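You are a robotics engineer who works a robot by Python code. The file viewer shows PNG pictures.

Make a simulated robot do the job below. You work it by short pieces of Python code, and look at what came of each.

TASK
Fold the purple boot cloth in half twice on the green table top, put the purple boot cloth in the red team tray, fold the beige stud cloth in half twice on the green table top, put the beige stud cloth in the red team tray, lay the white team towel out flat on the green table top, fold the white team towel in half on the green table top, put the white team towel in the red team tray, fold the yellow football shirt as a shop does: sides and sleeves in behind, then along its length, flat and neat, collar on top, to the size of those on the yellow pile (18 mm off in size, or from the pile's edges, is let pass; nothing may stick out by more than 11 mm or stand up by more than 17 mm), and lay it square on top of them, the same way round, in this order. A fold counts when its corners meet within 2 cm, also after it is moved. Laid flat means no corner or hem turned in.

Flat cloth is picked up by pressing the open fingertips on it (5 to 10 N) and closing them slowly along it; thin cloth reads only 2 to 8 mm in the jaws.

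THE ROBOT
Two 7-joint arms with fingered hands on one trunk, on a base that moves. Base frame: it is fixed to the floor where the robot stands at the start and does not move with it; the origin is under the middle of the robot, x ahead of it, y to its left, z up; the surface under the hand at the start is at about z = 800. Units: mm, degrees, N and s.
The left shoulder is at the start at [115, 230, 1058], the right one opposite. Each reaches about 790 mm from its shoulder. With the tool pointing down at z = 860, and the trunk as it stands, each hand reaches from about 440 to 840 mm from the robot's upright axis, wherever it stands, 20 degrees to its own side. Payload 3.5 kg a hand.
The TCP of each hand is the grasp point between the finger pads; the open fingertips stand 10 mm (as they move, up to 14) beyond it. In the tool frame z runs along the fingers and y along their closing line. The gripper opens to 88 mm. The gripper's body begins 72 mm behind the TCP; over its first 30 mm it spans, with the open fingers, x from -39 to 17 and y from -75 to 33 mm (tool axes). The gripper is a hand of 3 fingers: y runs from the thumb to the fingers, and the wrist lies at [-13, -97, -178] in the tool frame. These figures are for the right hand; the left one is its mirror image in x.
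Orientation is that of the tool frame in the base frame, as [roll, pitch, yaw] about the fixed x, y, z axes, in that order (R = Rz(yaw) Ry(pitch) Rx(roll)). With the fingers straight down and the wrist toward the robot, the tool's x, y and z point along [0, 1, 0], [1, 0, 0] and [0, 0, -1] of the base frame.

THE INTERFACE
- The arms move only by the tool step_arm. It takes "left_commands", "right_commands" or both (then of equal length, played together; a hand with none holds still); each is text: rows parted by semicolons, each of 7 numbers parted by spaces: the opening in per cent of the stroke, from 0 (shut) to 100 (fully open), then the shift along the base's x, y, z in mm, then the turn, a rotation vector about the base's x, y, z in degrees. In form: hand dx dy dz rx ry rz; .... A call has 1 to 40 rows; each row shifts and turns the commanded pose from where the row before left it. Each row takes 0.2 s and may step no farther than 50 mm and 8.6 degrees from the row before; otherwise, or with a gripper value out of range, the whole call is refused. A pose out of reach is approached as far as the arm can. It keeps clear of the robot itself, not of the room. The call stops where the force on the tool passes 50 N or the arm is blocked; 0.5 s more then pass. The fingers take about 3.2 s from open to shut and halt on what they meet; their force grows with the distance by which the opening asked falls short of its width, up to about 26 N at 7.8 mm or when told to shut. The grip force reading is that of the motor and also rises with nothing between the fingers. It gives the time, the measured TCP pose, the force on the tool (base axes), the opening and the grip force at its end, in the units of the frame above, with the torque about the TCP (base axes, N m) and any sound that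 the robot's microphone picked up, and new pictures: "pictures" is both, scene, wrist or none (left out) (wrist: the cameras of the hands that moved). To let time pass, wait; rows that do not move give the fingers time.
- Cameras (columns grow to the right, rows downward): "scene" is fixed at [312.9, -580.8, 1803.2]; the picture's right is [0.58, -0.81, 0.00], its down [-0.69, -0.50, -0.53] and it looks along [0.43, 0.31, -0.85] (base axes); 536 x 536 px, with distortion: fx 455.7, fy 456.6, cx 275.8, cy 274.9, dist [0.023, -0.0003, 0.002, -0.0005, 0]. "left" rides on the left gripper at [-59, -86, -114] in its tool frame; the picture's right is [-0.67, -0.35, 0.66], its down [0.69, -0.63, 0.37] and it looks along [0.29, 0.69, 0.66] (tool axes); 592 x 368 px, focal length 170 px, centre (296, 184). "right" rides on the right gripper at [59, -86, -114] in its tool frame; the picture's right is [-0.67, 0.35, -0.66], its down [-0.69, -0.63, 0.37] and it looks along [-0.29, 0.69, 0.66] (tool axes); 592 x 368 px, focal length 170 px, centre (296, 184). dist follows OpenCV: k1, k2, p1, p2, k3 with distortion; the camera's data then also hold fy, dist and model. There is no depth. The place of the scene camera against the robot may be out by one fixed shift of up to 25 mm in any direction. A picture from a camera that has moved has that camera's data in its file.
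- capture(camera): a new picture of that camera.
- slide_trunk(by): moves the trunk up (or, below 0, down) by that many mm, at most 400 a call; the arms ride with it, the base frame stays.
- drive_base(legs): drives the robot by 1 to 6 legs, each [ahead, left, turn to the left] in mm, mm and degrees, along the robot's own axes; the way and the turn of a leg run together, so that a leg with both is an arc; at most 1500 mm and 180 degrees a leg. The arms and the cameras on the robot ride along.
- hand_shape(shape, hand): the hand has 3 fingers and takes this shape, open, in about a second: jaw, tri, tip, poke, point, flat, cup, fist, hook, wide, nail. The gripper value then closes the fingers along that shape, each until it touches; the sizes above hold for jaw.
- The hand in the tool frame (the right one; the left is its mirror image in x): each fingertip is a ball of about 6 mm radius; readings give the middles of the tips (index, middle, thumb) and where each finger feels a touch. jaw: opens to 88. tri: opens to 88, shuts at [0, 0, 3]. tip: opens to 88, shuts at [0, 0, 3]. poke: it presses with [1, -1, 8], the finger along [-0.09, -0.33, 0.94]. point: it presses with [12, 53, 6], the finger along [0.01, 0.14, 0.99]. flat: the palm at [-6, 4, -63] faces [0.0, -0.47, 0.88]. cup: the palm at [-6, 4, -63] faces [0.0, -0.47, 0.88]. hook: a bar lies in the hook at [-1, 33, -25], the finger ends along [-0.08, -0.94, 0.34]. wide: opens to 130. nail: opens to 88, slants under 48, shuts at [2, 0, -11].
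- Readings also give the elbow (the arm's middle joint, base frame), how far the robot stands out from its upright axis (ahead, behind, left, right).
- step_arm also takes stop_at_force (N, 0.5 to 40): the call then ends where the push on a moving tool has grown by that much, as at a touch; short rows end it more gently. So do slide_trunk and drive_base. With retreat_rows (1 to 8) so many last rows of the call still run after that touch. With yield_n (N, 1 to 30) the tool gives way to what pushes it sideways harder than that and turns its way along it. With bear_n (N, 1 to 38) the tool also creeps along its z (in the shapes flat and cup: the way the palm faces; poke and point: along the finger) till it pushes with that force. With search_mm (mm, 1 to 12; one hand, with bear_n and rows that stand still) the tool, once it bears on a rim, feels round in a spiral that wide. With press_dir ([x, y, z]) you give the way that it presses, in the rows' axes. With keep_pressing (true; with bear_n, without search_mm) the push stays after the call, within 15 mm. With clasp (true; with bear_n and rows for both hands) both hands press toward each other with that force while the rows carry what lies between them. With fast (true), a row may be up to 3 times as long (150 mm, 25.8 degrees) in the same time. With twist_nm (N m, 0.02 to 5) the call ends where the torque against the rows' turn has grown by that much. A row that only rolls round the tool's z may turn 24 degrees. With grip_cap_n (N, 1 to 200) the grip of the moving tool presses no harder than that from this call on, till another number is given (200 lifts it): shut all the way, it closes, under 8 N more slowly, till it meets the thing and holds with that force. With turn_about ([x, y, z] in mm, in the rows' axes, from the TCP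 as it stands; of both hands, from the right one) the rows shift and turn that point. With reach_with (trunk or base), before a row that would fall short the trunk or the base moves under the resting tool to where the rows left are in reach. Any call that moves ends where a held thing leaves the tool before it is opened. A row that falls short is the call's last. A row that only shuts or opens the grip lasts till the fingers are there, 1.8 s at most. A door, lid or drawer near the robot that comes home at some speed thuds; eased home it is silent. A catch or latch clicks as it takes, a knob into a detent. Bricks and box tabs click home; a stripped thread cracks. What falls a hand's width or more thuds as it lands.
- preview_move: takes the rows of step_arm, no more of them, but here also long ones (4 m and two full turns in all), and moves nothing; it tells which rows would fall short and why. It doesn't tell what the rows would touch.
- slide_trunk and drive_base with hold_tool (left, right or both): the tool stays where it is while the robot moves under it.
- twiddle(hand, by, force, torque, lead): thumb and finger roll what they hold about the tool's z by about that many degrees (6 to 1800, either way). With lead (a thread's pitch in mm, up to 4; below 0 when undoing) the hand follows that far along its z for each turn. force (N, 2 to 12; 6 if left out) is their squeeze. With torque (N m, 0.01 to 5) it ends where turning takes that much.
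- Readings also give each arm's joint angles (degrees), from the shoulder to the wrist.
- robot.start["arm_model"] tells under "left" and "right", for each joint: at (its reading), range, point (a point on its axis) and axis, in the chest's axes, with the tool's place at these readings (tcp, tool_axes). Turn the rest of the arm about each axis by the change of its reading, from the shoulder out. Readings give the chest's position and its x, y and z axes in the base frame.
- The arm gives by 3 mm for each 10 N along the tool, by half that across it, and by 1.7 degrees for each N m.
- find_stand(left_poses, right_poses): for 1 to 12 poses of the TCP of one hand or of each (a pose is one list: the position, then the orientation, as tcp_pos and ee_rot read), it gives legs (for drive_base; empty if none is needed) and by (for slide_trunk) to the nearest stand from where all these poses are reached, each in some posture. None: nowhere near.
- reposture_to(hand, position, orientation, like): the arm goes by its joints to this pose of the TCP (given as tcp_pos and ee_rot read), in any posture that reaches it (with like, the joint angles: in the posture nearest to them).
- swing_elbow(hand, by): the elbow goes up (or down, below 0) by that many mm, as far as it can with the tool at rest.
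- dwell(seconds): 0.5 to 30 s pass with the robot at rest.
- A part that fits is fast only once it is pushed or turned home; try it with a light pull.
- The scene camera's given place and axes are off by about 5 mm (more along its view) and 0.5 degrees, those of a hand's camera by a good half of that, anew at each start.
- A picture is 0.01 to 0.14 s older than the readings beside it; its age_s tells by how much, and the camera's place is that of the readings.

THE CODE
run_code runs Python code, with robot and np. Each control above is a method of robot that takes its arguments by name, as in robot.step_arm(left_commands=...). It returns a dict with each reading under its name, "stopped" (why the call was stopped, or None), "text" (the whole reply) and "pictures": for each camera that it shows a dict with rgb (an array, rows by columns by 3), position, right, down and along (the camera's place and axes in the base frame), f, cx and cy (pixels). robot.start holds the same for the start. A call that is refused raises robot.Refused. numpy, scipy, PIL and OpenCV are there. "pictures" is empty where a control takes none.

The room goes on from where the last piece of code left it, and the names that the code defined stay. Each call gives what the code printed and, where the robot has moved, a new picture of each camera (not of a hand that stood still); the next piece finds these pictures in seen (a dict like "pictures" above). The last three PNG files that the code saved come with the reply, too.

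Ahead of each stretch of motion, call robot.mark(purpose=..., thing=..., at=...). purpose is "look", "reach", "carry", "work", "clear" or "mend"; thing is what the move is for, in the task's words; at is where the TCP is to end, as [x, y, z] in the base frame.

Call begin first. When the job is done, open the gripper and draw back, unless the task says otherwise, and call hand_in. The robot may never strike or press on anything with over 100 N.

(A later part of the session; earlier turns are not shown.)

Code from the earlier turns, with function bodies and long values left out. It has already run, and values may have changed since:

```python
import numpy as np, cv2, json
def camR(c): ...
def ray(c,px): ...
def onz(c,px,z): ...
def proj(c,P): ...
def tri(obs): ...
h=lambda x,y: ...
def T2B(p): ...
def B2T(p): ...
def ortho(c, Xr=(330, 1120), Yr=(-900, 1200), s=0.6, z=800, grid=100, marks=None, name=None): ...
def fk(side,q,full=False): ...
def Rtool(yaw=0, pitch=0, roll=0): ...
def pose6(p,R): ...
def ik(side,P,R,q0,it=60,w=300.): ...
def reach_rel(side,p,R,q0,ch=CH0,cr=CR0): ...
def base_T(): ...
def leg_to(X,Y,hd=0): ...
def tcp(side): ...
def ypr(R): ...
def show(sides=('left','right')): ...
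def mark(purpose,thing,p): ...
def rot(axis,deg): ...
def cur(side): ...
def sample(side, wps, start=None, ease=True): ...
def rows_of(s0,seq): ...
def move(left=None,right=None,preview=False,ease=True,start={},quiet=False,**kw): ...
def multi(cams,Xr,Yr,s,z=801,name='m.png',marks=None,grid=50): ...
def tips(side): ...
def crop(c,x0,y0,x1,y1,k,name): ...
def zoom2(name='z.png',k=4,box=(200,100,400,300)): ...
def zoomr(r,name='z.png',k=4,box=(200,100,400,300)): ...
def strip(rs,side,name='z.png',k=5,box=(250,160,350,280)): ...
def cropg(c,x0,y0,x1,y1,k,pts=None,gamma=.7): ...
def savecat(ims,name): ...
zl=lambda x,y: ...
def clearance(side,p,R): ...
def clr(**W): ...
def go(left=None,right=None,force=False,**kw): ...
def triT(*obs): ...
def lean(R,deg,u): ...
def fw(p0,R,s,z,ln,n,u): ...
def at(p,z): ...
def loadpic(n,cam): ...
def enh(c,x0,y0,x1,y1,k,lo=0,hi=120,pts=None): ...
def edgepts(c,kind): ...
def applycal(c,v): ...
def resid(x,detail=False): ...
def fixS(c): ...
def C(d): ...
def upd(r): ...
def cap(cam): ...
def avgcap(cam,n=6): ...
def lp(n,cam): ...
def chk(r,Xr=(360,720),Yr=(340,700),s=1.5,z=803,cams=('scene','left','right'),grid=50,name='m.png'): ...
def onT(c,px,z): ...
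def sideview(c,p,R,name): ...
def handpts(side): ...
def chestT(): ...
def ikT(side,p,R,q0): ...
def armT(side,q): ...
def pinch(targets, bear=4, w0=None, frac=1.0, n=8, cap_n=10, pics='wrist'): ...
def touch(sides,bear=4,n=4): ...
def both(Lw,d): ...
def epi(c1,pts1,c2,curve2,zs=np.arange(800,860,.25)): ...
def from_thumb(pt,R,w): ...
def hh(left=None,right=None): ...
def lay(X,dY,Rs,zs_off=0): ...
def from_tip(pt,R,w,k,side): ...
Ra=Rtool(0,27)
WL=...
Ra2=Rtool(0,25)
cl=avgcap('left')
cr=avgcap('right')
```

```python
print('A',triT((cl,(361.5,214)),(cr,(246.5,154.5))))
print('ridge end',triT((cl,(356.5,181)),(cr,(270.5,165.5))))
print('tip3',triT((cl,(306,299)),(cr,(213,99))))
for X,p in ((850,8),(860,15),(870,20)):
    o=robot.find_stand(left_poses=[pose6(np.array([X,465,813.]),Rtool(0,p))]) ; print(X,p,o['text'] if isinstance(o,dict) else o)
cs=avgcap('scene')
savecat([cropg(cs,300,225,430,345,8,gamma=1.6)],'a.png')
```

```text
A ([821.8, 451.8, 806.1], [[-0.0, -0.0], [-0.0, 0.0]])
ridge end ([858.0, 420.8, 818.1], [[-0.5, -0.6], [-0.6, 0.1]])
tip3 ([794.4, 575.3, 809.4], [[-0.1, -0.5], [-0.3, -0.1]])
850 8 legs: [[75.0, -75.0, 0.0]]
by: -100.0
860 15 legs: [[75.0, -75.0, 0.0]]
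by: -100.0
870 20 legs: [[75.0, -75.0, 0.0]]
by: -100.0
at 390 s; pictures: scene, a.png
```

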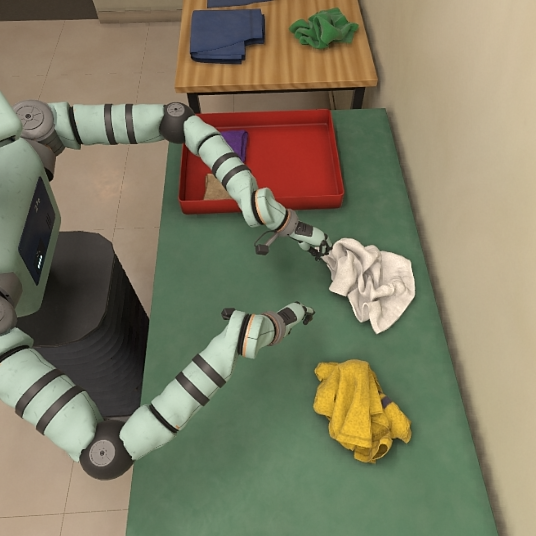

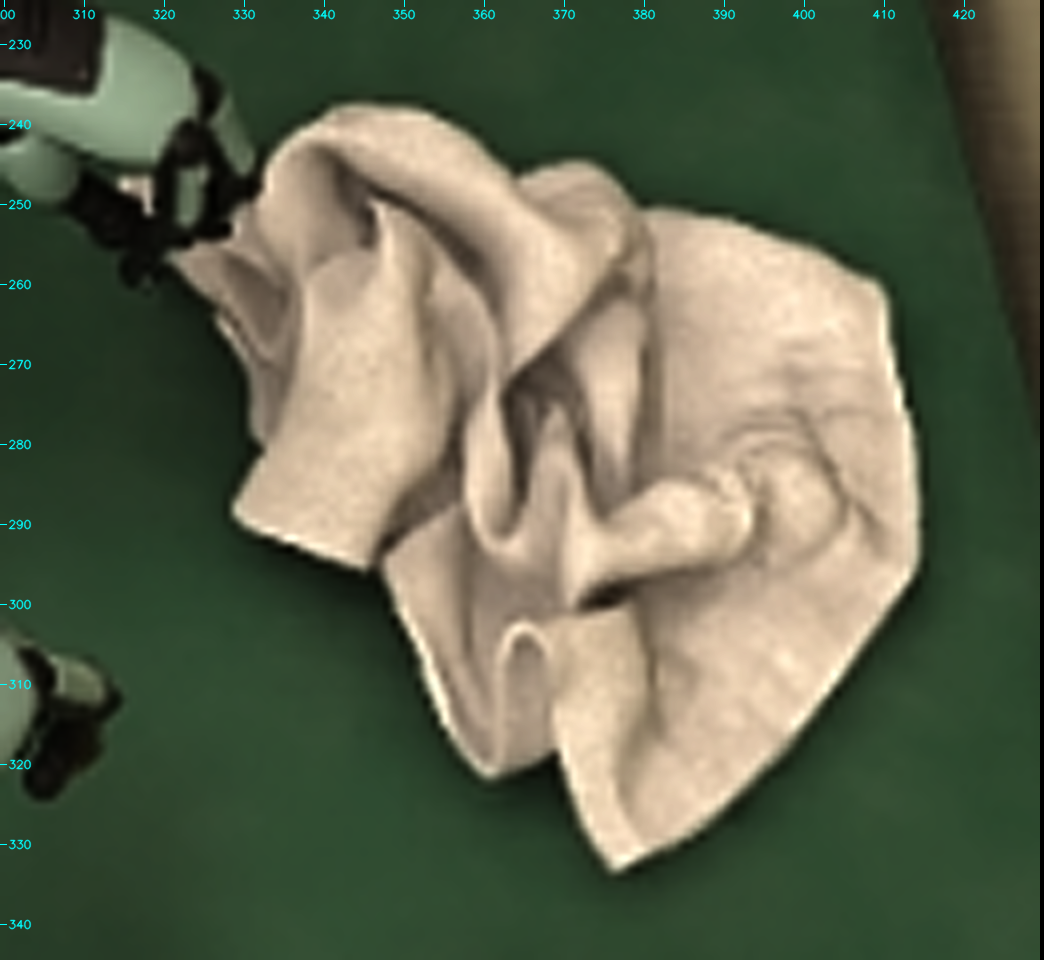

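```python
mark('mend','white team towel',[845,455,815])
r=upd(robot.slide_trunk(by=-90,hold_tool='both'));show();print(r['text'][-420:])
for X,pt in ((845,8),(855,12),(865,15),(875,20)):
    p=move(left=[(4,[800,465,860],Rtool(0,pt),40),(4,[X,460,813],Rtool(0,pt),40)],preview=True,quiet=True)
```

```text
t 392.1 stopped None base [8.830e+01 4.646e+02 4.000e-01] chest z 1018.2
  left [788.8 485.5 905.1] ypr [-9.9 14.7 -0.1] w 0.0 gf 2.9 F [1.8 0.2 1. ] q [108, 42, -77, 85, 70, -74, 88]
  right [719.1 301.1 916.2] ypr [35.1 12.  -0.1] w 30.4 gf 0.0 F [0.1 0.  0.6] q [76, 66, -38, 104, 92, -72, 39]
[[5.3, 22.4, 2.5], [-8.3, 21.3, 3.3], [0.2, -22.4, 2.9]]
right_joint angles: [76.4, 66.1, -37.6, 104.3, 91.8, -72.2, 38.9]
right_elbow: [279.0, -322.0, 985.0]
trunk travel left (down, up): [-108.0, 347.0]
robot x, y, heading: [418.6, 220.1, -51.1]
stands out: [740.0, 260.0, 370.0, 520.0]
chest position: [459.9, 168.7, 1018.2]
chest axes: [[0.5958, -0.739, -0.3145], [0.7787, 0.6274, 0.0008], [0.1968, -0.2454, 0.9492]]
every row is in reach
left fingertips at the last pose, as now bent (base frame): [[881.0, -380.0, 808.0], [898.0, -376.0, 809.0], [889.0, -376.0, 811.0]]
every row is in reach
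left fingertips at the last pose, as now bent (base frame): [[887.0, -388.0, 808.0], [905.0, -384.0, 810.0], [895.0, -384.0, 811.0]]
every row is in reach
left fingertips at the last pose, as now bent (base frame): [[894.0, -396.0, 808.0], [911.0, -392.0, 810.0], [901.0, -391.0, 812.0]]
every row is in reach
left fingertips at the last pose, as now bent (base frame): [[900.0, -404.0, 808.0], [917.0, -400.0, 811.0], [907.0, -399.0, 812.0]]
at 392 s; pictures: scene
```

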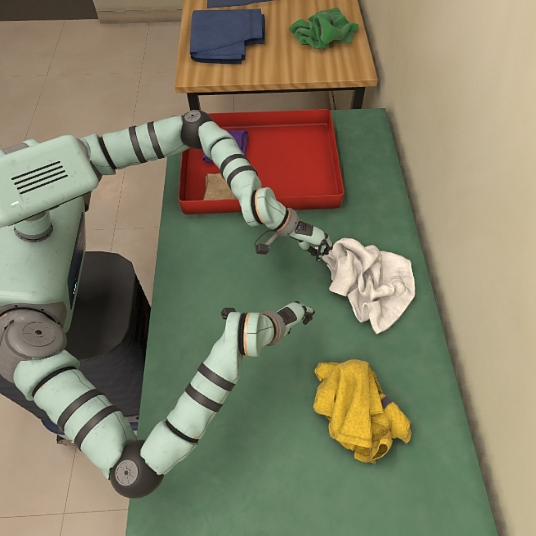

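```python
Ra=Rtool(10,10)
WL=[(5,from_thumb([808,450,860],Ra,44),Ra,44),(5,from_thumb([809,449.5,809],Ra,44),Ra,44)]
mark('reach','white team towel',WL[-1][1])
r=go(left=WL,pictures='wrist',stop_at_force=8) if False else go(left=WL,pictures='wrist')
print(tips('left').round(1))
cl=avgcap('left');cr=avgcap('right')
savecat([cropg(cl,250,130,400,280,5,gamma=1.3),cropg(cr,190,70,320,205,6,gamma=1.2)],'a.png')
```

```text
left clearance (36.1, 'table5')
left 10 rows, max step [18.6  4.1]
t 394.5 stopped None base [8.830e+01 4.646e+02 4.000e-01] chest z 1018.4
  left [836.7 453.8 818.1] ypr [ 9.8 10.7  0.2] w 45.2 gf 0.0 F [-1.3  0.9 10. ] q [106, 19, -80, 50, 68, -78, 98]
  >> ["left joints allow a turn about the tool's z of: [70.0, -20.0]"]
[[866.  454.6 820.5]
 [864.1 467.9 820.4]
 [808.2 450.1 809.5]]
at 394 s; pictures: scene, left, a.png
```

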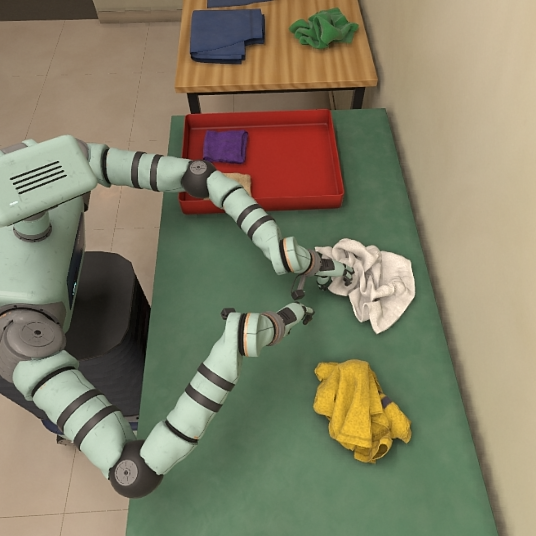

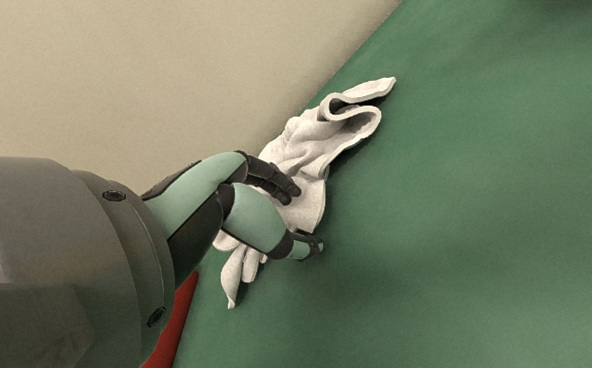

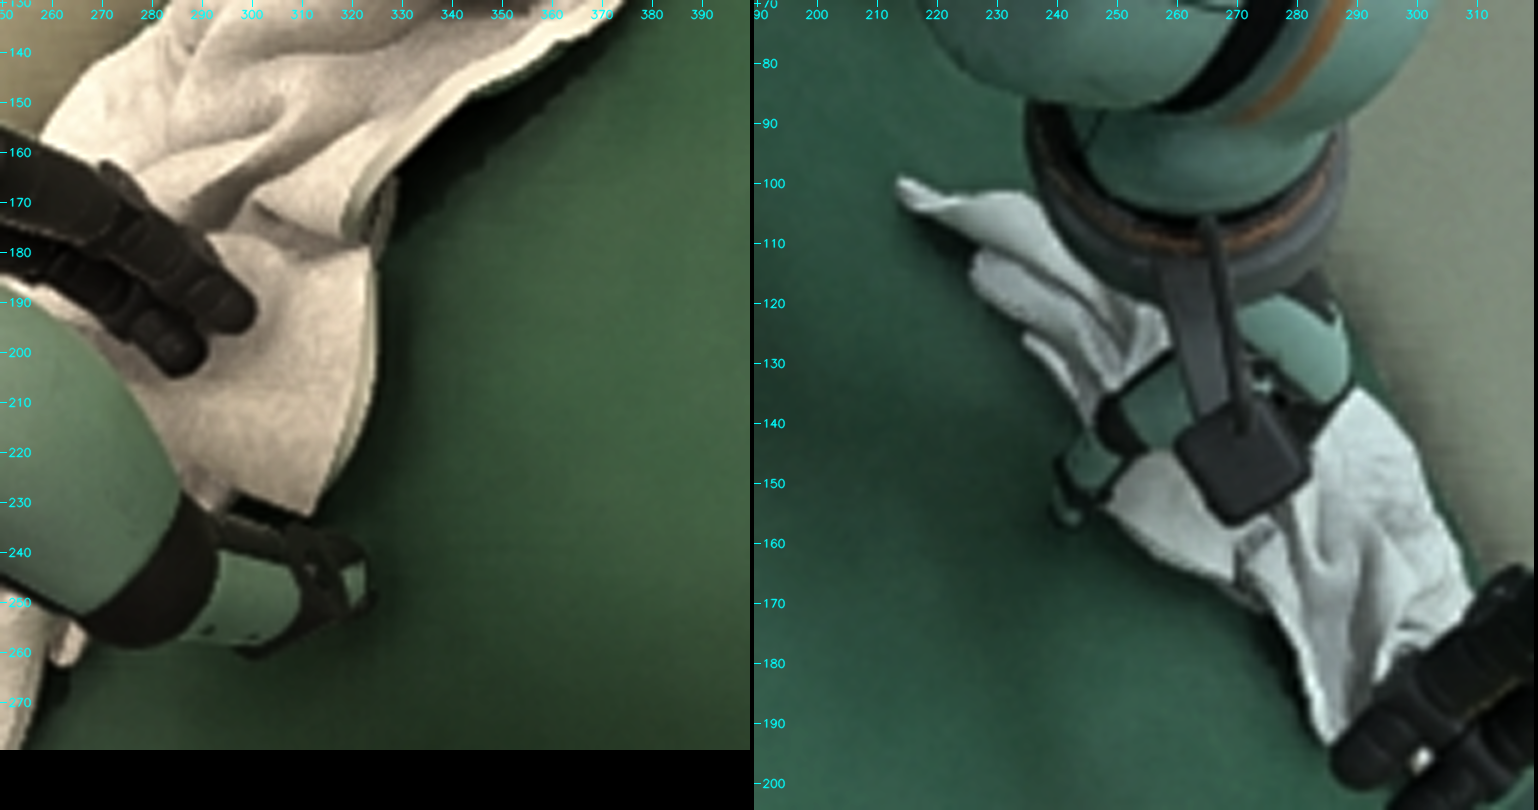

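```python
def from_fing(pt,R,w): return np.array(pt,float)-R@np.array([0,(w/2+6.3),3.2])
R1=Rtool(10,18);R2=Rtool(10,20)
mark('work','white team towel',[800,480,900])
r=move(left=[(6,from_fing([864,459,821],R1,24),R1,(44,24)),(6,from_fing([859,458,820.5],R2,6),R2,(24,0)),(3,None,None,0)],ease=False,grip_cap_n=12)
print(tips('left').round(1))
r=go(left=[(3,[845,460,852],Rtool(6,18),0),(4,[795,482,905],Rtool(-5,14),0)],pictures='both')
cl=avgcap('left');cr=avgcap('right')
savecat([cropg(cl,240,110,420,290,5,gamma=1.3),cropg(cr,180,30,330,210,5,gamma=1.2)],'a.png')
```

```text
left 15 rows, max step [1.6 1.2]
t 397.6 stopped None base [8.830e+01 4.646e+02 4.000e-01] chest z 1018.9
  left [848.6 455.7 818.7] ypr [10.4 19.4 -0.1] w 15.2 gf 11.8 F [-0.4  1.1  5. ] q [106, 19, -85, 53, 59, -75, 107]
  >> ["left joints allow a turn about the tool's z of: [50.0, -30.0]"]
[[861.7 453.1 819.5]
 [861.8 467.2 820.9]
 [843.2 452.7 816.2]]
left clearance (40.2, 'table4')
left 7 rows, max step [25.5  2.9]
t 399.5 stopped None base [8.830e+01 4.646e+02 4.000e-01] chest z 1018.3
  left [795.7 483.2 903.8] ypr [-5.2 14.  -0.2] w 12.1 gf 12.2 F [-0.4  0.7  0.8] q [111, 40, -80, 81, 72, -76, 93]
  >> ["left joints allow a turn about the tool's z of: [90.0, -80.0]"]
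at 400 s; pictures: scene, left, a.png
```

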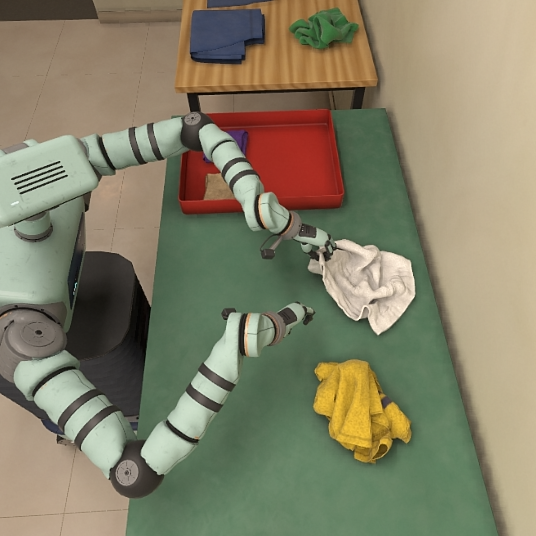

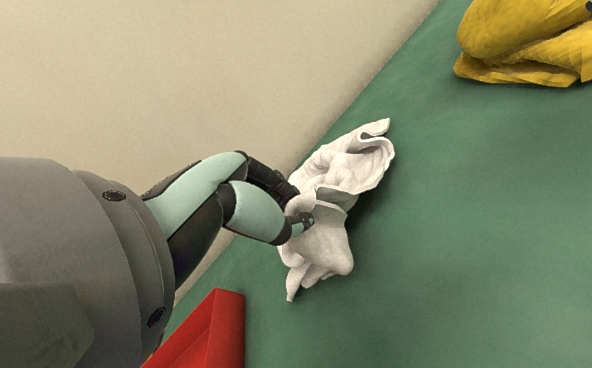

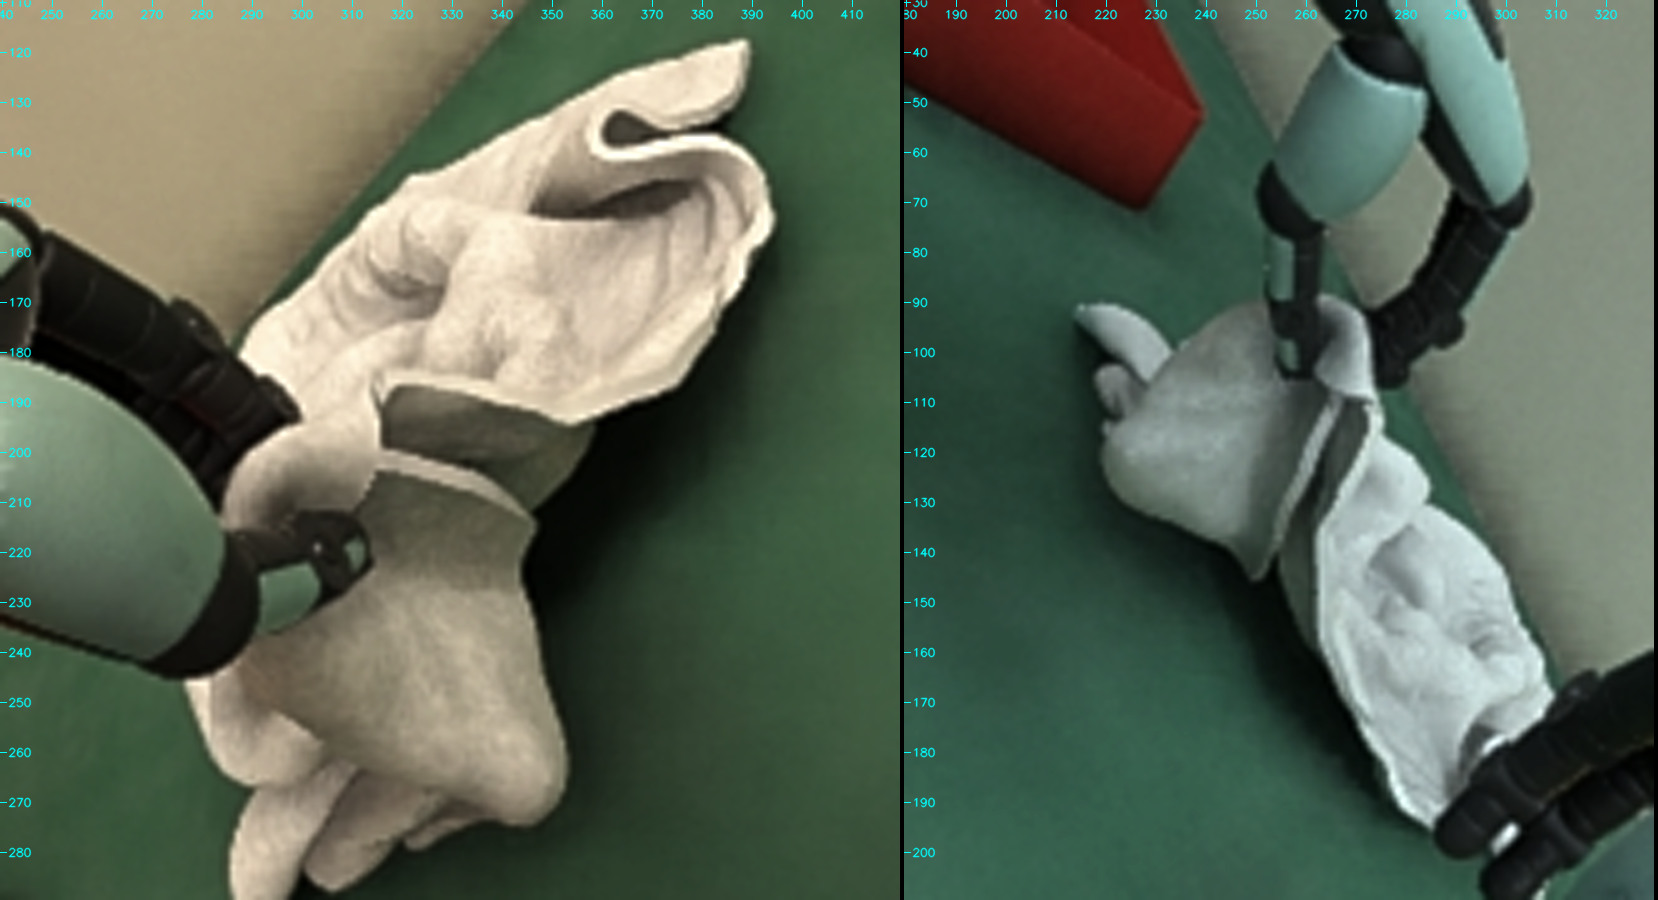

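```python
WL=[(6,[790,490,1030],Rtool(-12,25),0),(8,[720,520,1230],Rtool(-22,42),0)]
hh(WL,None)
mark('work','white team towel',WL[-1][1])
r=go(left=WL,pictures='both')
cl=avgcap('left');cr=avgcap('right');cs=avgcap('scene')
savecat([cropg(cs,230,130,430,350,4,gamma=1.4),cropg(cr,170,0,400,220,4,gamma=1.1)],'a.png')
```

```text
hand-hand (106.7, 0)
left clearance (127.8, 'table4')
left 14 rows, max step [35.5  2.5]
t 402.8 stopped None base [8.830e+01 4.646e+02 4.000e-01] chest z 1018.0
  left [ 719.   520.7 1229.9] ypr [-21.9  42.1   0.1] w 12.5 gf 12.3 F [0.9 0.6 1.1] q [128, 62, -62, 96, 79, -70, 74]
  >> ["left joints allow a turn about the tool's z of: [110.0, -110.0]"]
at 409 s; pictures: scene, left, a.png
```

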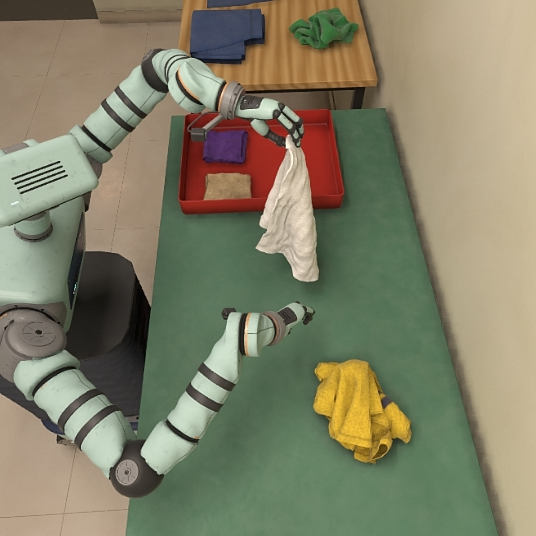

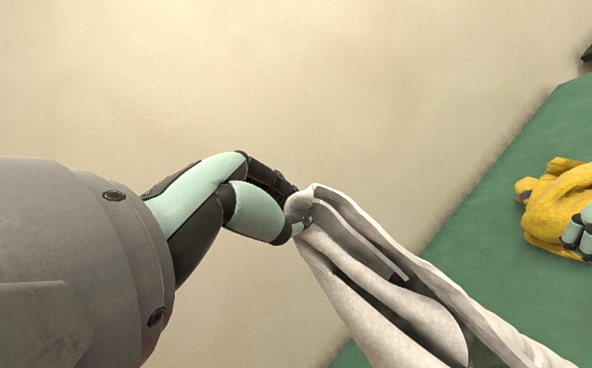

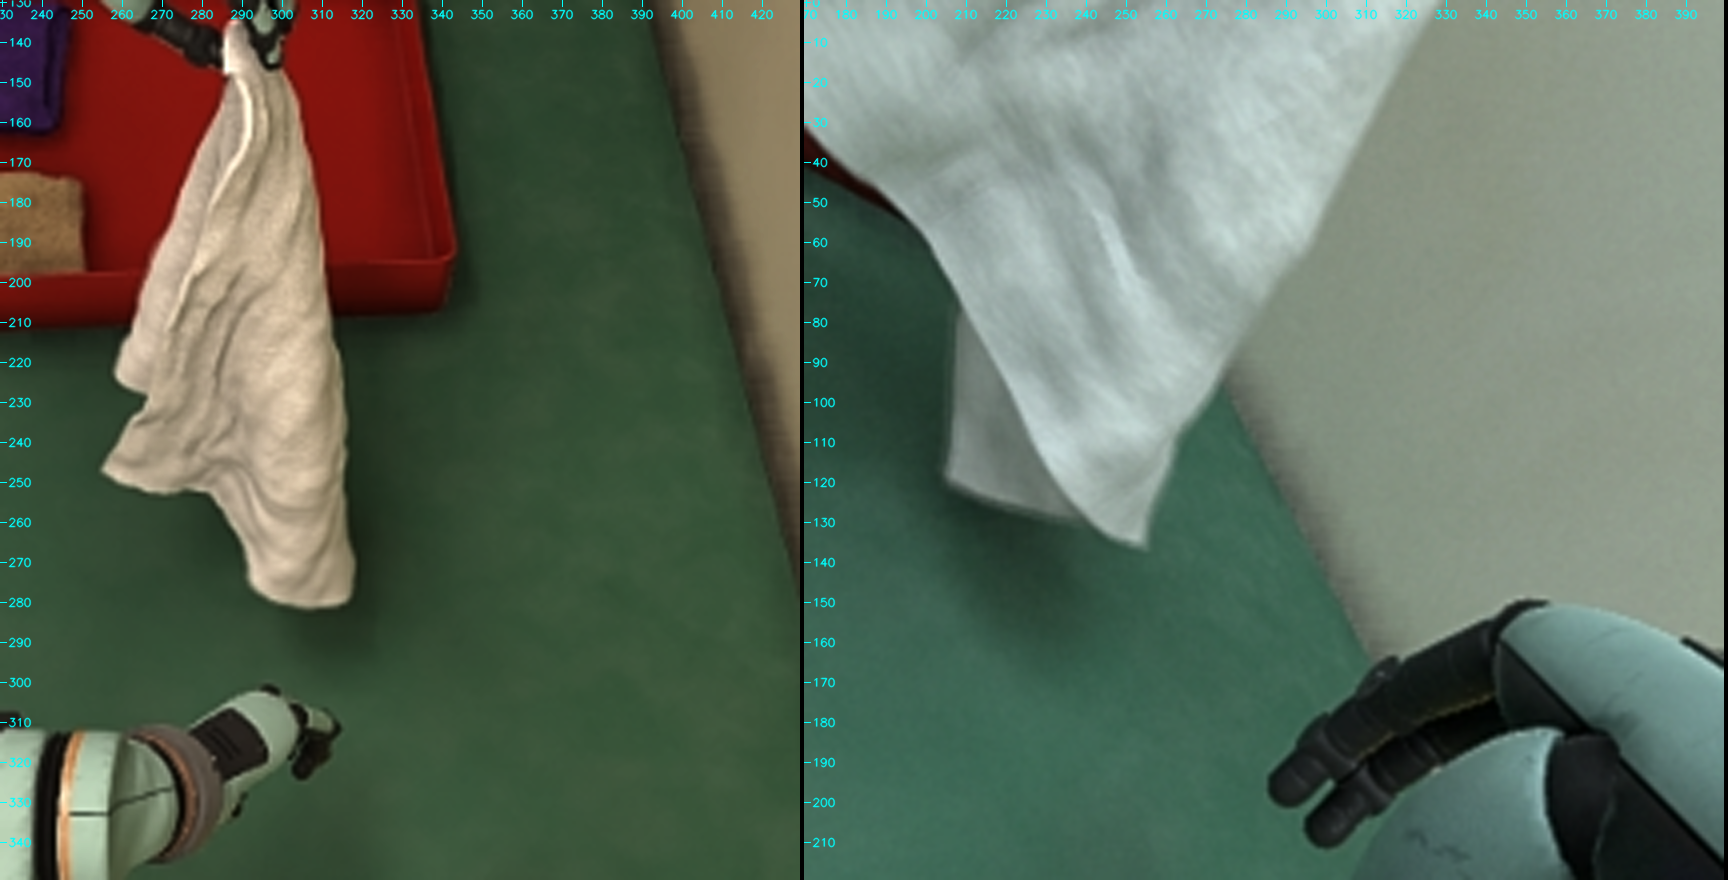

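```python
show()
cl=cap('left'); cr=cap('right'); cs=cap('scene')
import inspect
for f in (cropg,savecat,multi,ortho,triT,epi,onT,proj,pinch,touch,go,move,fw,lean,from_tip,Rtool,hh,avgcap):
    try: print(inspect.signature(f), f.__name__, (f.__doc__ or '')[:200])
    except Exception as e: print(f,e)
from PIL import Image
Image.fromarray(cs['rgb']).resize((1072,1072),Image.LANCZOS).save('s.png')
Image.fromarray(cr['rgb']).resize((1184,736),Image.LANCZOS).save('r.png')
Image.fromarray(cl['rgb']).resize((1184,736),Image.LANCZOS).save('l.png')
```

```text
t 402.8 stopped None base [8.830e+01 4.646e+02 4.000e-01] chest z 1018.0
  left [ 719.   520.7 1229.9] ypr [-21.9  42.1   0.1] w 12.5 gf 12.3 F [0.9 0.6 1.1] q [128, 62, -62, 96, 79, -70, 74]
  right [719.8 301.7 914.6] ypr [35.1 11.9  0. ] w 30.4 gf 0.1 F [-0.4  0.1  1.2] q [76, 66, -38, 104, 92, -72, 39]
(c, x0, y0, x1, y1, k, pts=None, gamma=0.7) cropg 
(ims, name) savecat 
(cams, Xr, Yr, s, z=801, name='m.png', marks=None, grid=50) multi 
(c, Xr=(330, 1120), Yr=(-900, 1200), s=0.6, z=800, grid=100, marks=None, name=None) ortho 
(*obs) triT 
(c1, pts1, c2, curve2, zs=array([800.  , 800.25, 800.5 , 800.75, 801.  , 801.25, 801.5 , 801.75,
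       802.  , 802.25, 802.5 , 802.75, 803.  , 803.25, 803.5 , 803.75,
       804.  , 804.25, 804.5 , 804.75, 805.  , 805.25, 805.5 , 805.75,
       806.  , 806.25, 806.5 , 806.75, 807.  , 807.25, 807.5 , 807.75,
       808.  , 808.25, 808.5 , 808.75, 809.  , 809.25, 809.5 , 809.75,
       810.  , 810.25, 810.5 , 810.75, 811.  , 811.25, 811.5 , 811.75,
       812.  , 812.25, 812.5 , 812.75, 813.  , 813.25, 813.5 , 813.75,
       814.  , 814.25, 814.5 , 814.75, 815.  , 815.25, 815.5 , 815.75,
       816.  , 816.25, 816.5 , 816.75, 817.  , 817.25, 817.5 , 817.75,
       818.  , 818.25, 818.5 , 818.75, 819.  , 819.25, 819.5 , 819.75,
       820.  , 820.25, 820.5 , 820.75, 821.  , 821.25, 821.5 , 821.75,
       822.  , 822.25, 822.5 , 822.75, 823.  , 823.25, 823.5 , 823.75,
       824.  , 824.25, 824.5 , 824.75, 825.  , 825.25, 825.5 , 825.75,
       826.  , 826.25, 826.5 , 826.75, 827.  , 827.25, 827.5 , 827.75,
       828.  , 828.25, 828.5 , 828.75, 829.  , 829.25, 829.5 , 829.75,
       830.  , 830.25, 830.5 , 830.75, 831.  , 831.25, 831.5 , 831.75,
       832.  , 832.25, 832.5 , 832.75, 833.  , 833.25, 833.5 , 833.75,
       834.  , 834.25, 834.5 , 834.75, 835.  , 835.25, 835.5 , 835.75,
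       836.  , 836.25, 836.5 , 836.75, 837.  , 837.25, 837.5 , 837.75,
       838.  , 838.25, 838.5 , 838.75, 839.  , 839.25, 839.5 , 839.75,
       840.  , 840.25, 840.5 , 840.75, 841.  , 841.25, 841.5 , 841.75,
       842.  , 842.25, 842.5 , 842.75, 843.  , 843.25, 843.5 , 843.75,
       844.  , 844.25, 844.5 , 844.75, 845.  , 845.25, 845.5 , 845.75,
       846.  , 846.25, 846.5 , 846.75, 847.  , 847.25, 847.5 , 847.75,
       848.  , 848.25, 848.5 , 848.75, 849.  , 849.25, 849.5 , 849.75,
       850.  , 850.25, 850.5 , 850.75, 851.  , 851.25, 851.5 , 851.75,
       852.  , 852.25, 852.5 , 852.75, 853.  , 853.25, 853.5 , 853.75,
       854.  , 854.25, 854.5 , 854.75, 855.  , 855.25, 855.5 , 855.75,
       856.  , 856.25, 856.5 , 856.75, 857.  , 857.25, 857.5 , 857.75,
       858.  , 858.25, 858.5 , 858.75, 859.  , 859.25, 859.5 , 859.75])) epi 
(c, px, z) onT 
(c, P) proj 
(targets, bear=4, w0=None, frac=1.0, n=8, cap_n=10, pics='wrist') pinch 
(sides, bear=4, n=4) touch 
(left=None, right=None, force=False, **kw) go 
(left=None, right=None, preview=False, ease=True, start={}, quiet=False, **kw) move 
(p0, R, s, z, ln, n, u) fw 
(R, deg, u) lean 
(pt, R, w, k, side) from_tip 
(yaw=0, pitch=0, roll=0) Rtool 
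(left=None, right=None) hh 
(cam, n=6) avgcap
at 409 s; pictures: s.png, r.png, l.png
```

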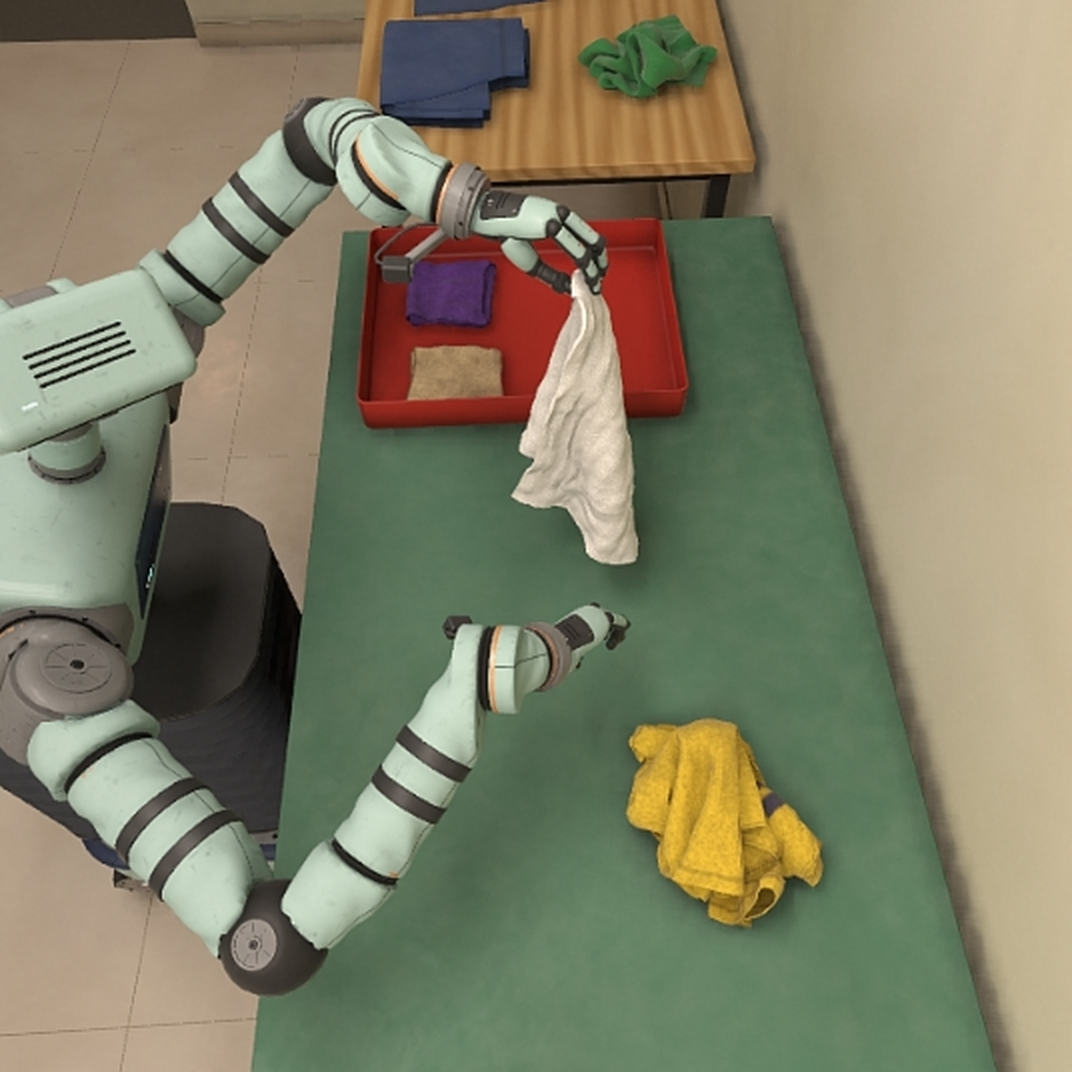

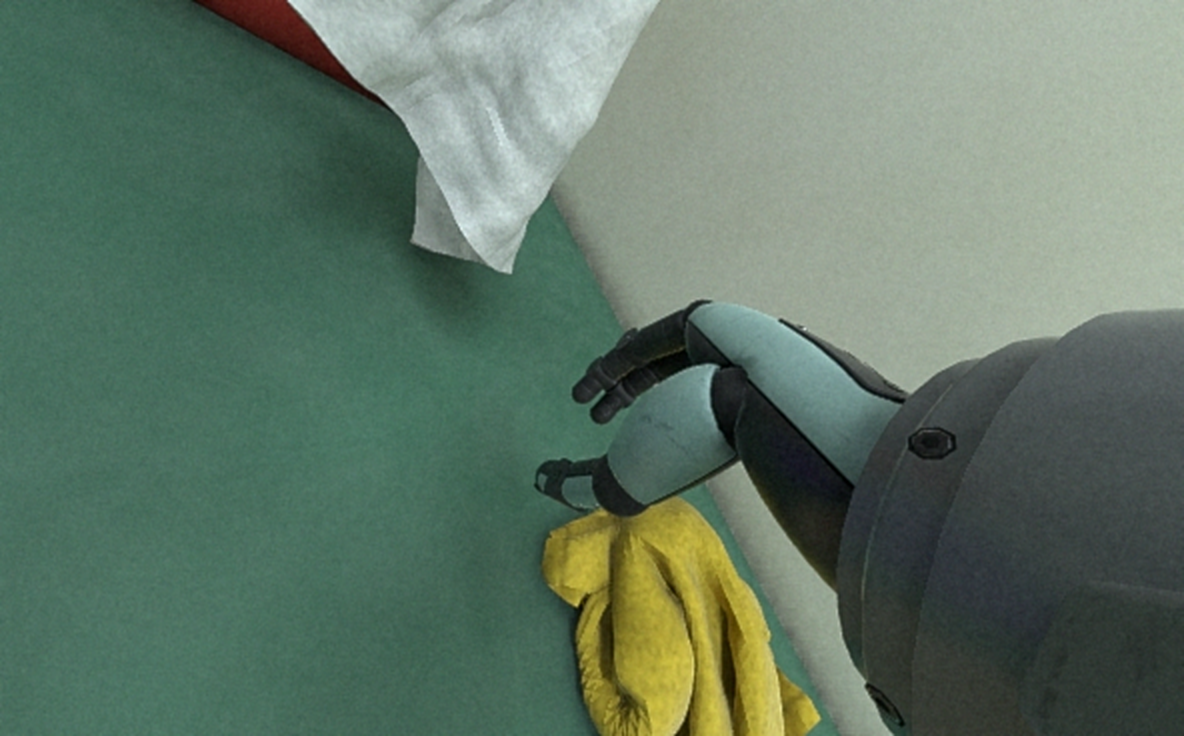

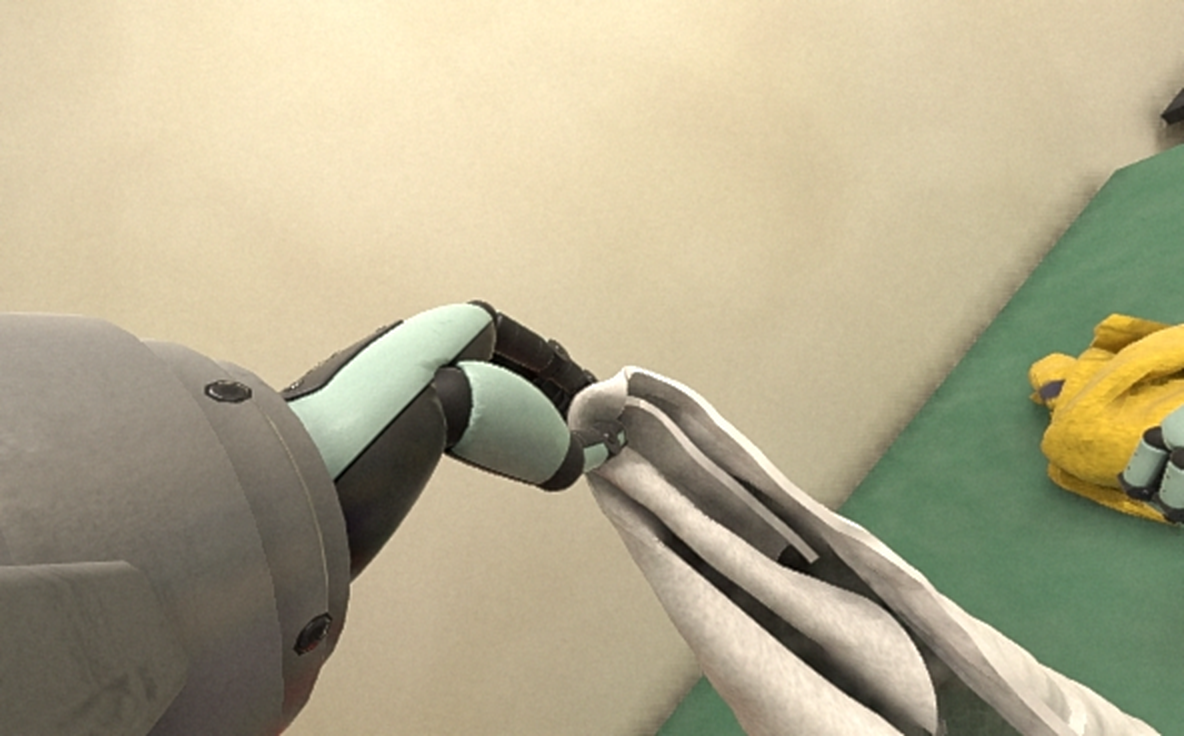

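```python
cs=avgcap('scene'); cr=avgcap('right'); cl=avgcap('left')
a=cropg(cs,240,120,340,295,6,gamma=1.5)
b=cropg(cr,130,0,340,150,5,gamma=1.3)
savecat([a,b],'a.png')
savecat([cropg(cl,270,160,592,368,4,gamma=1.3)],'b.png')
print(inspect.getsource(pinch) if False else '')
for o in [((cs,(256,248)),(cr,(255,136))),((cs,(317,278)),(cr,(255,136))),((cs,(295,279)),(cr,(255,136))),((cs,(317,278)),(cr,(205,120))),((cs,(295,279)),(cr,(205,120))),((cs,(256,248)),(cr,(205,120)))]:
    print(o[0][1],o[1][1],triT(*o))
```

```text
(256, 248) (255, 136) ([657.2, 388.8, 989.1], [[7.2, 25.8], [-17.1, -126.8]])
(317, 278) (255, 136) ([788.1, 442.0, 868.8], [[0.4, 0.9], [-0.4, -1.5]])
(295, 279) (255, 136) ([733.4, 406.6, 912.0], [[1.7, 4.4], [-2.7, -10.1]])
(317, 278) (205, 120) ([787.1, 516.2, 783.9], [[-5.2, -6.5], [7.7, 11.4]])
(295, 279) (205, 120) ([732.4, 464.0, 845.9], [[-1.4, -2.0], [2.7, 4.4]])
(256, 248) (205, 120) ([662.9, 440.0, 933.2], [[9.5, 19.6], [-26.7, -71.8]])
at 409 s; pictures: a.png, b.png
```

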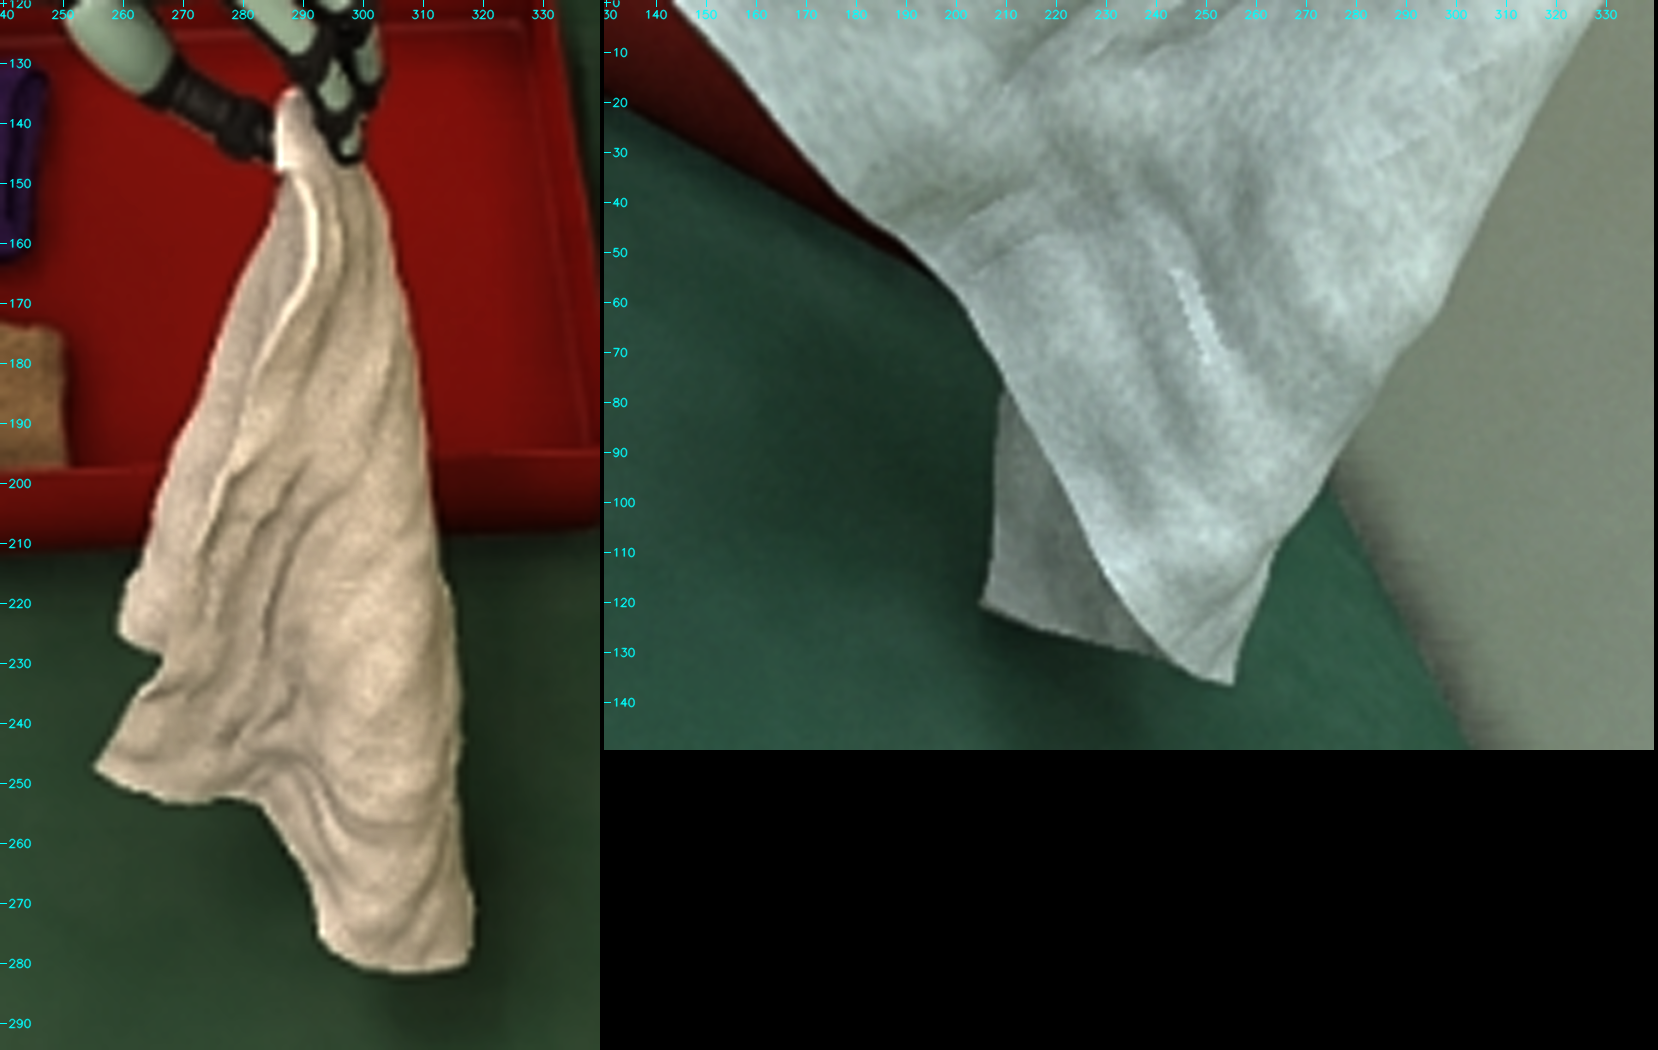

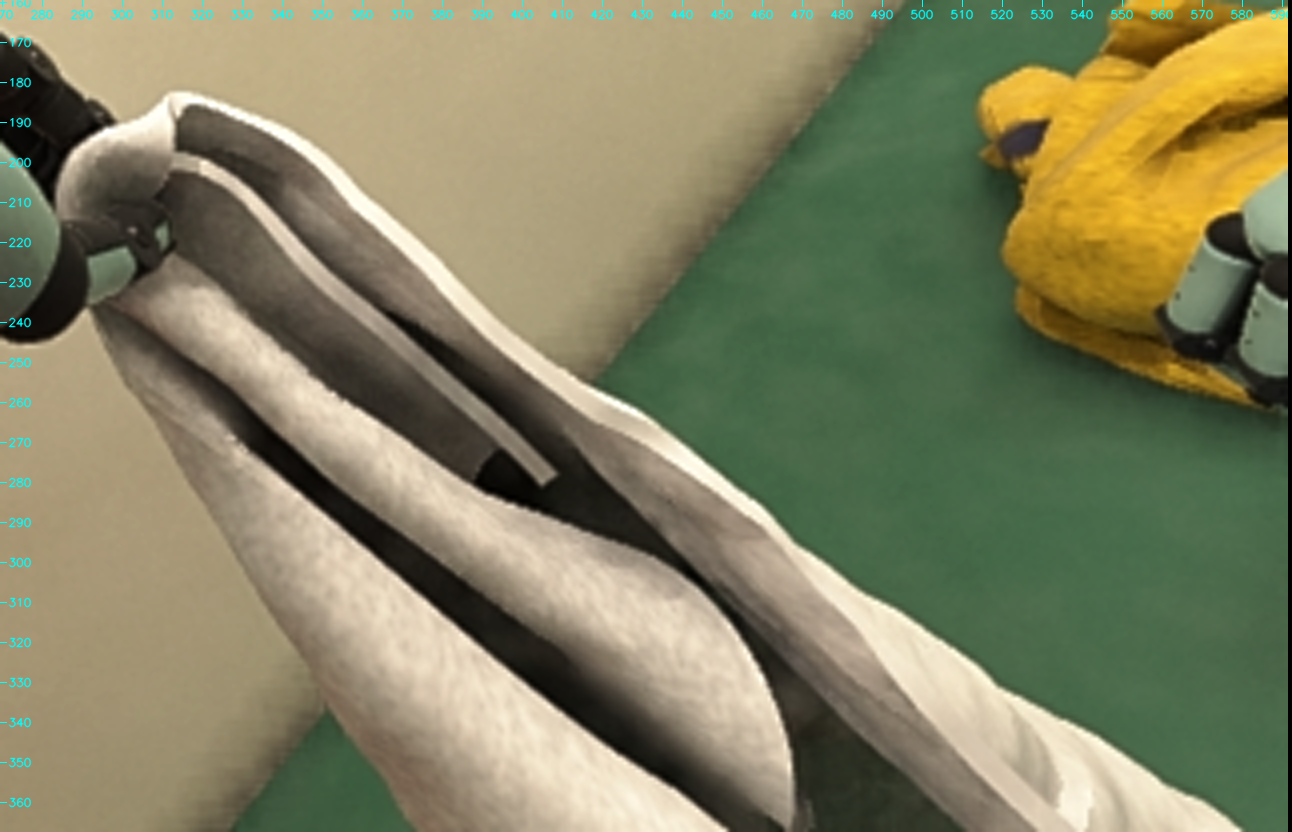

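```python
zs=np.arange(815,1240,0.5)
hemL=[(313,184),(330,188),(350,200),(380,225),(400,248),(420,262),(440,275),(460,292),(475,308),(495,335),(515,352),(535,368)]
try:
    r=epi(cs,[(290,150),(292,157),(292,165),(287,175),(282,184),(279,195),(276,203),(274,213)],cl,hemL,zs); print(r)
except Exception as e: print(e)
hemR=[(143,0),(160,20),(178,42),(192,50),(200,58),(210,78),(222,100),(230,118),(240,130),(255,136)]
r=epi(cs,[(256,247),(262,251),(270,253),(280,252),(285,256),(290,265),(293,275),(300,280),(310,281),(317,279)],cr,hemR,zs); print(r)
for z in (900,950,1000,1050): 
    P=onT(cs,(256,247.5),z); print(z,P,proj(cr,P),proj(cl,P))
for z in (900,950,1000,1050,1100): 
    P=onT(cs,(259,224),z); print(z,P,proj(cr,P),proj(cl,P))
```

```text
(290, 150) [ 715.1  492.7 1239. ] 0.1
(292, 157) [ 718.5  485.9 1228.5] 0.26
(292, 165) [ 718.7  481.6 1213. ] 0.15
(287, 175) [ 709.9  480.4 1189. ] 0.21
(282, 184) [ 701.   483.3 1162. ] 0.07
(279, 195) [ 695.3  481.4 1133. ] 0.26
(276, 203) [ 689.2  479.5 1111.5] 0.2
(274, 213) [ 685.3  484.6 1074. ] 0.37
[[ 715.1  492.7 1239. ]
 [ 718.5  485.9 1228.5]
 [ 718.7  481.6 1213. ]
 [ 709.9  480.4 1189. ]
 [ 701.   483.3 1162. ]
 [ 695.3  481.4 1133. ]
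 [ 689.2  479.5 1111.5]
 [ 685.3  484.6 1074. ]]
(256, 247) [642.5 508.7 919. ] 29.05
(262, 251) [656.5 491.2 926.5] 0.12
(270, 253) [675.4 491.3 916.5] 0.21
(280, 252) [699.9 498.1 909. ] 0.1
(285, 256) [711.6 489.9 903. ] 0.18
(290, 265) [722.5 468.3 895.5] 0.22
(293, 275) [728.  441.9 892. ] 0.21
(300, 280) [744.5 433.1 882. ] 0.08
(310, 281) [768.8 432.4 876.5] 0.11
(317, 279) [787.7 444.  865. ] 0.12
[[642.5 508.7 919. ]
 [656.5 491.2 926.5]
 [675.4 491.3 916.5]
 [699.9 498.1 909. ]
 [711.6 489.9 903. ]
 [722.5 468.3 895.5]
 [728.  441.9 892. ]
 [744.5 433.1 882. ]
 [768.8 432.4 876.5]
 [787.7 444.  865. ]]
900 [[642.1 520.6 900. ]] [[-10000. -10000.]] [[-10000. -10000.]]
950 [[643.  485.5 950. ]] [[-10000. -10000.]] [[-10000. -10000.]]
1000 [[ 643.9  450.5 1000. ]] [[-10000. -10000.]] [[-10000. -10000.]]
1050 [[ 644.8  415.4 1050. ]] [[-10000. -10000.]] [[-10000. -10000.]]
900 [[651.7 592.8 900. ]] [[-10000. -10000.]] [[-10000. -10000.]]
950 [[652.1 553.8 950. ]] [[-10000. -10000.]] [[-10000. -10000.]]
1000 [[ 652.5  514.9 1000. ]] [[-10000. -10000.]] [[-10000. -10000.]]
1050 [[ 652.8  475.9 1050. ]] [[-10000. -10000.]] [[-10000. -10000.]]
1100 [[ 653.2  436.9 1100. ]] [[-10000. -10000.]] [[-10000. -10000.]]
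at 409 s; pictures: none, as the robot has not moved
```

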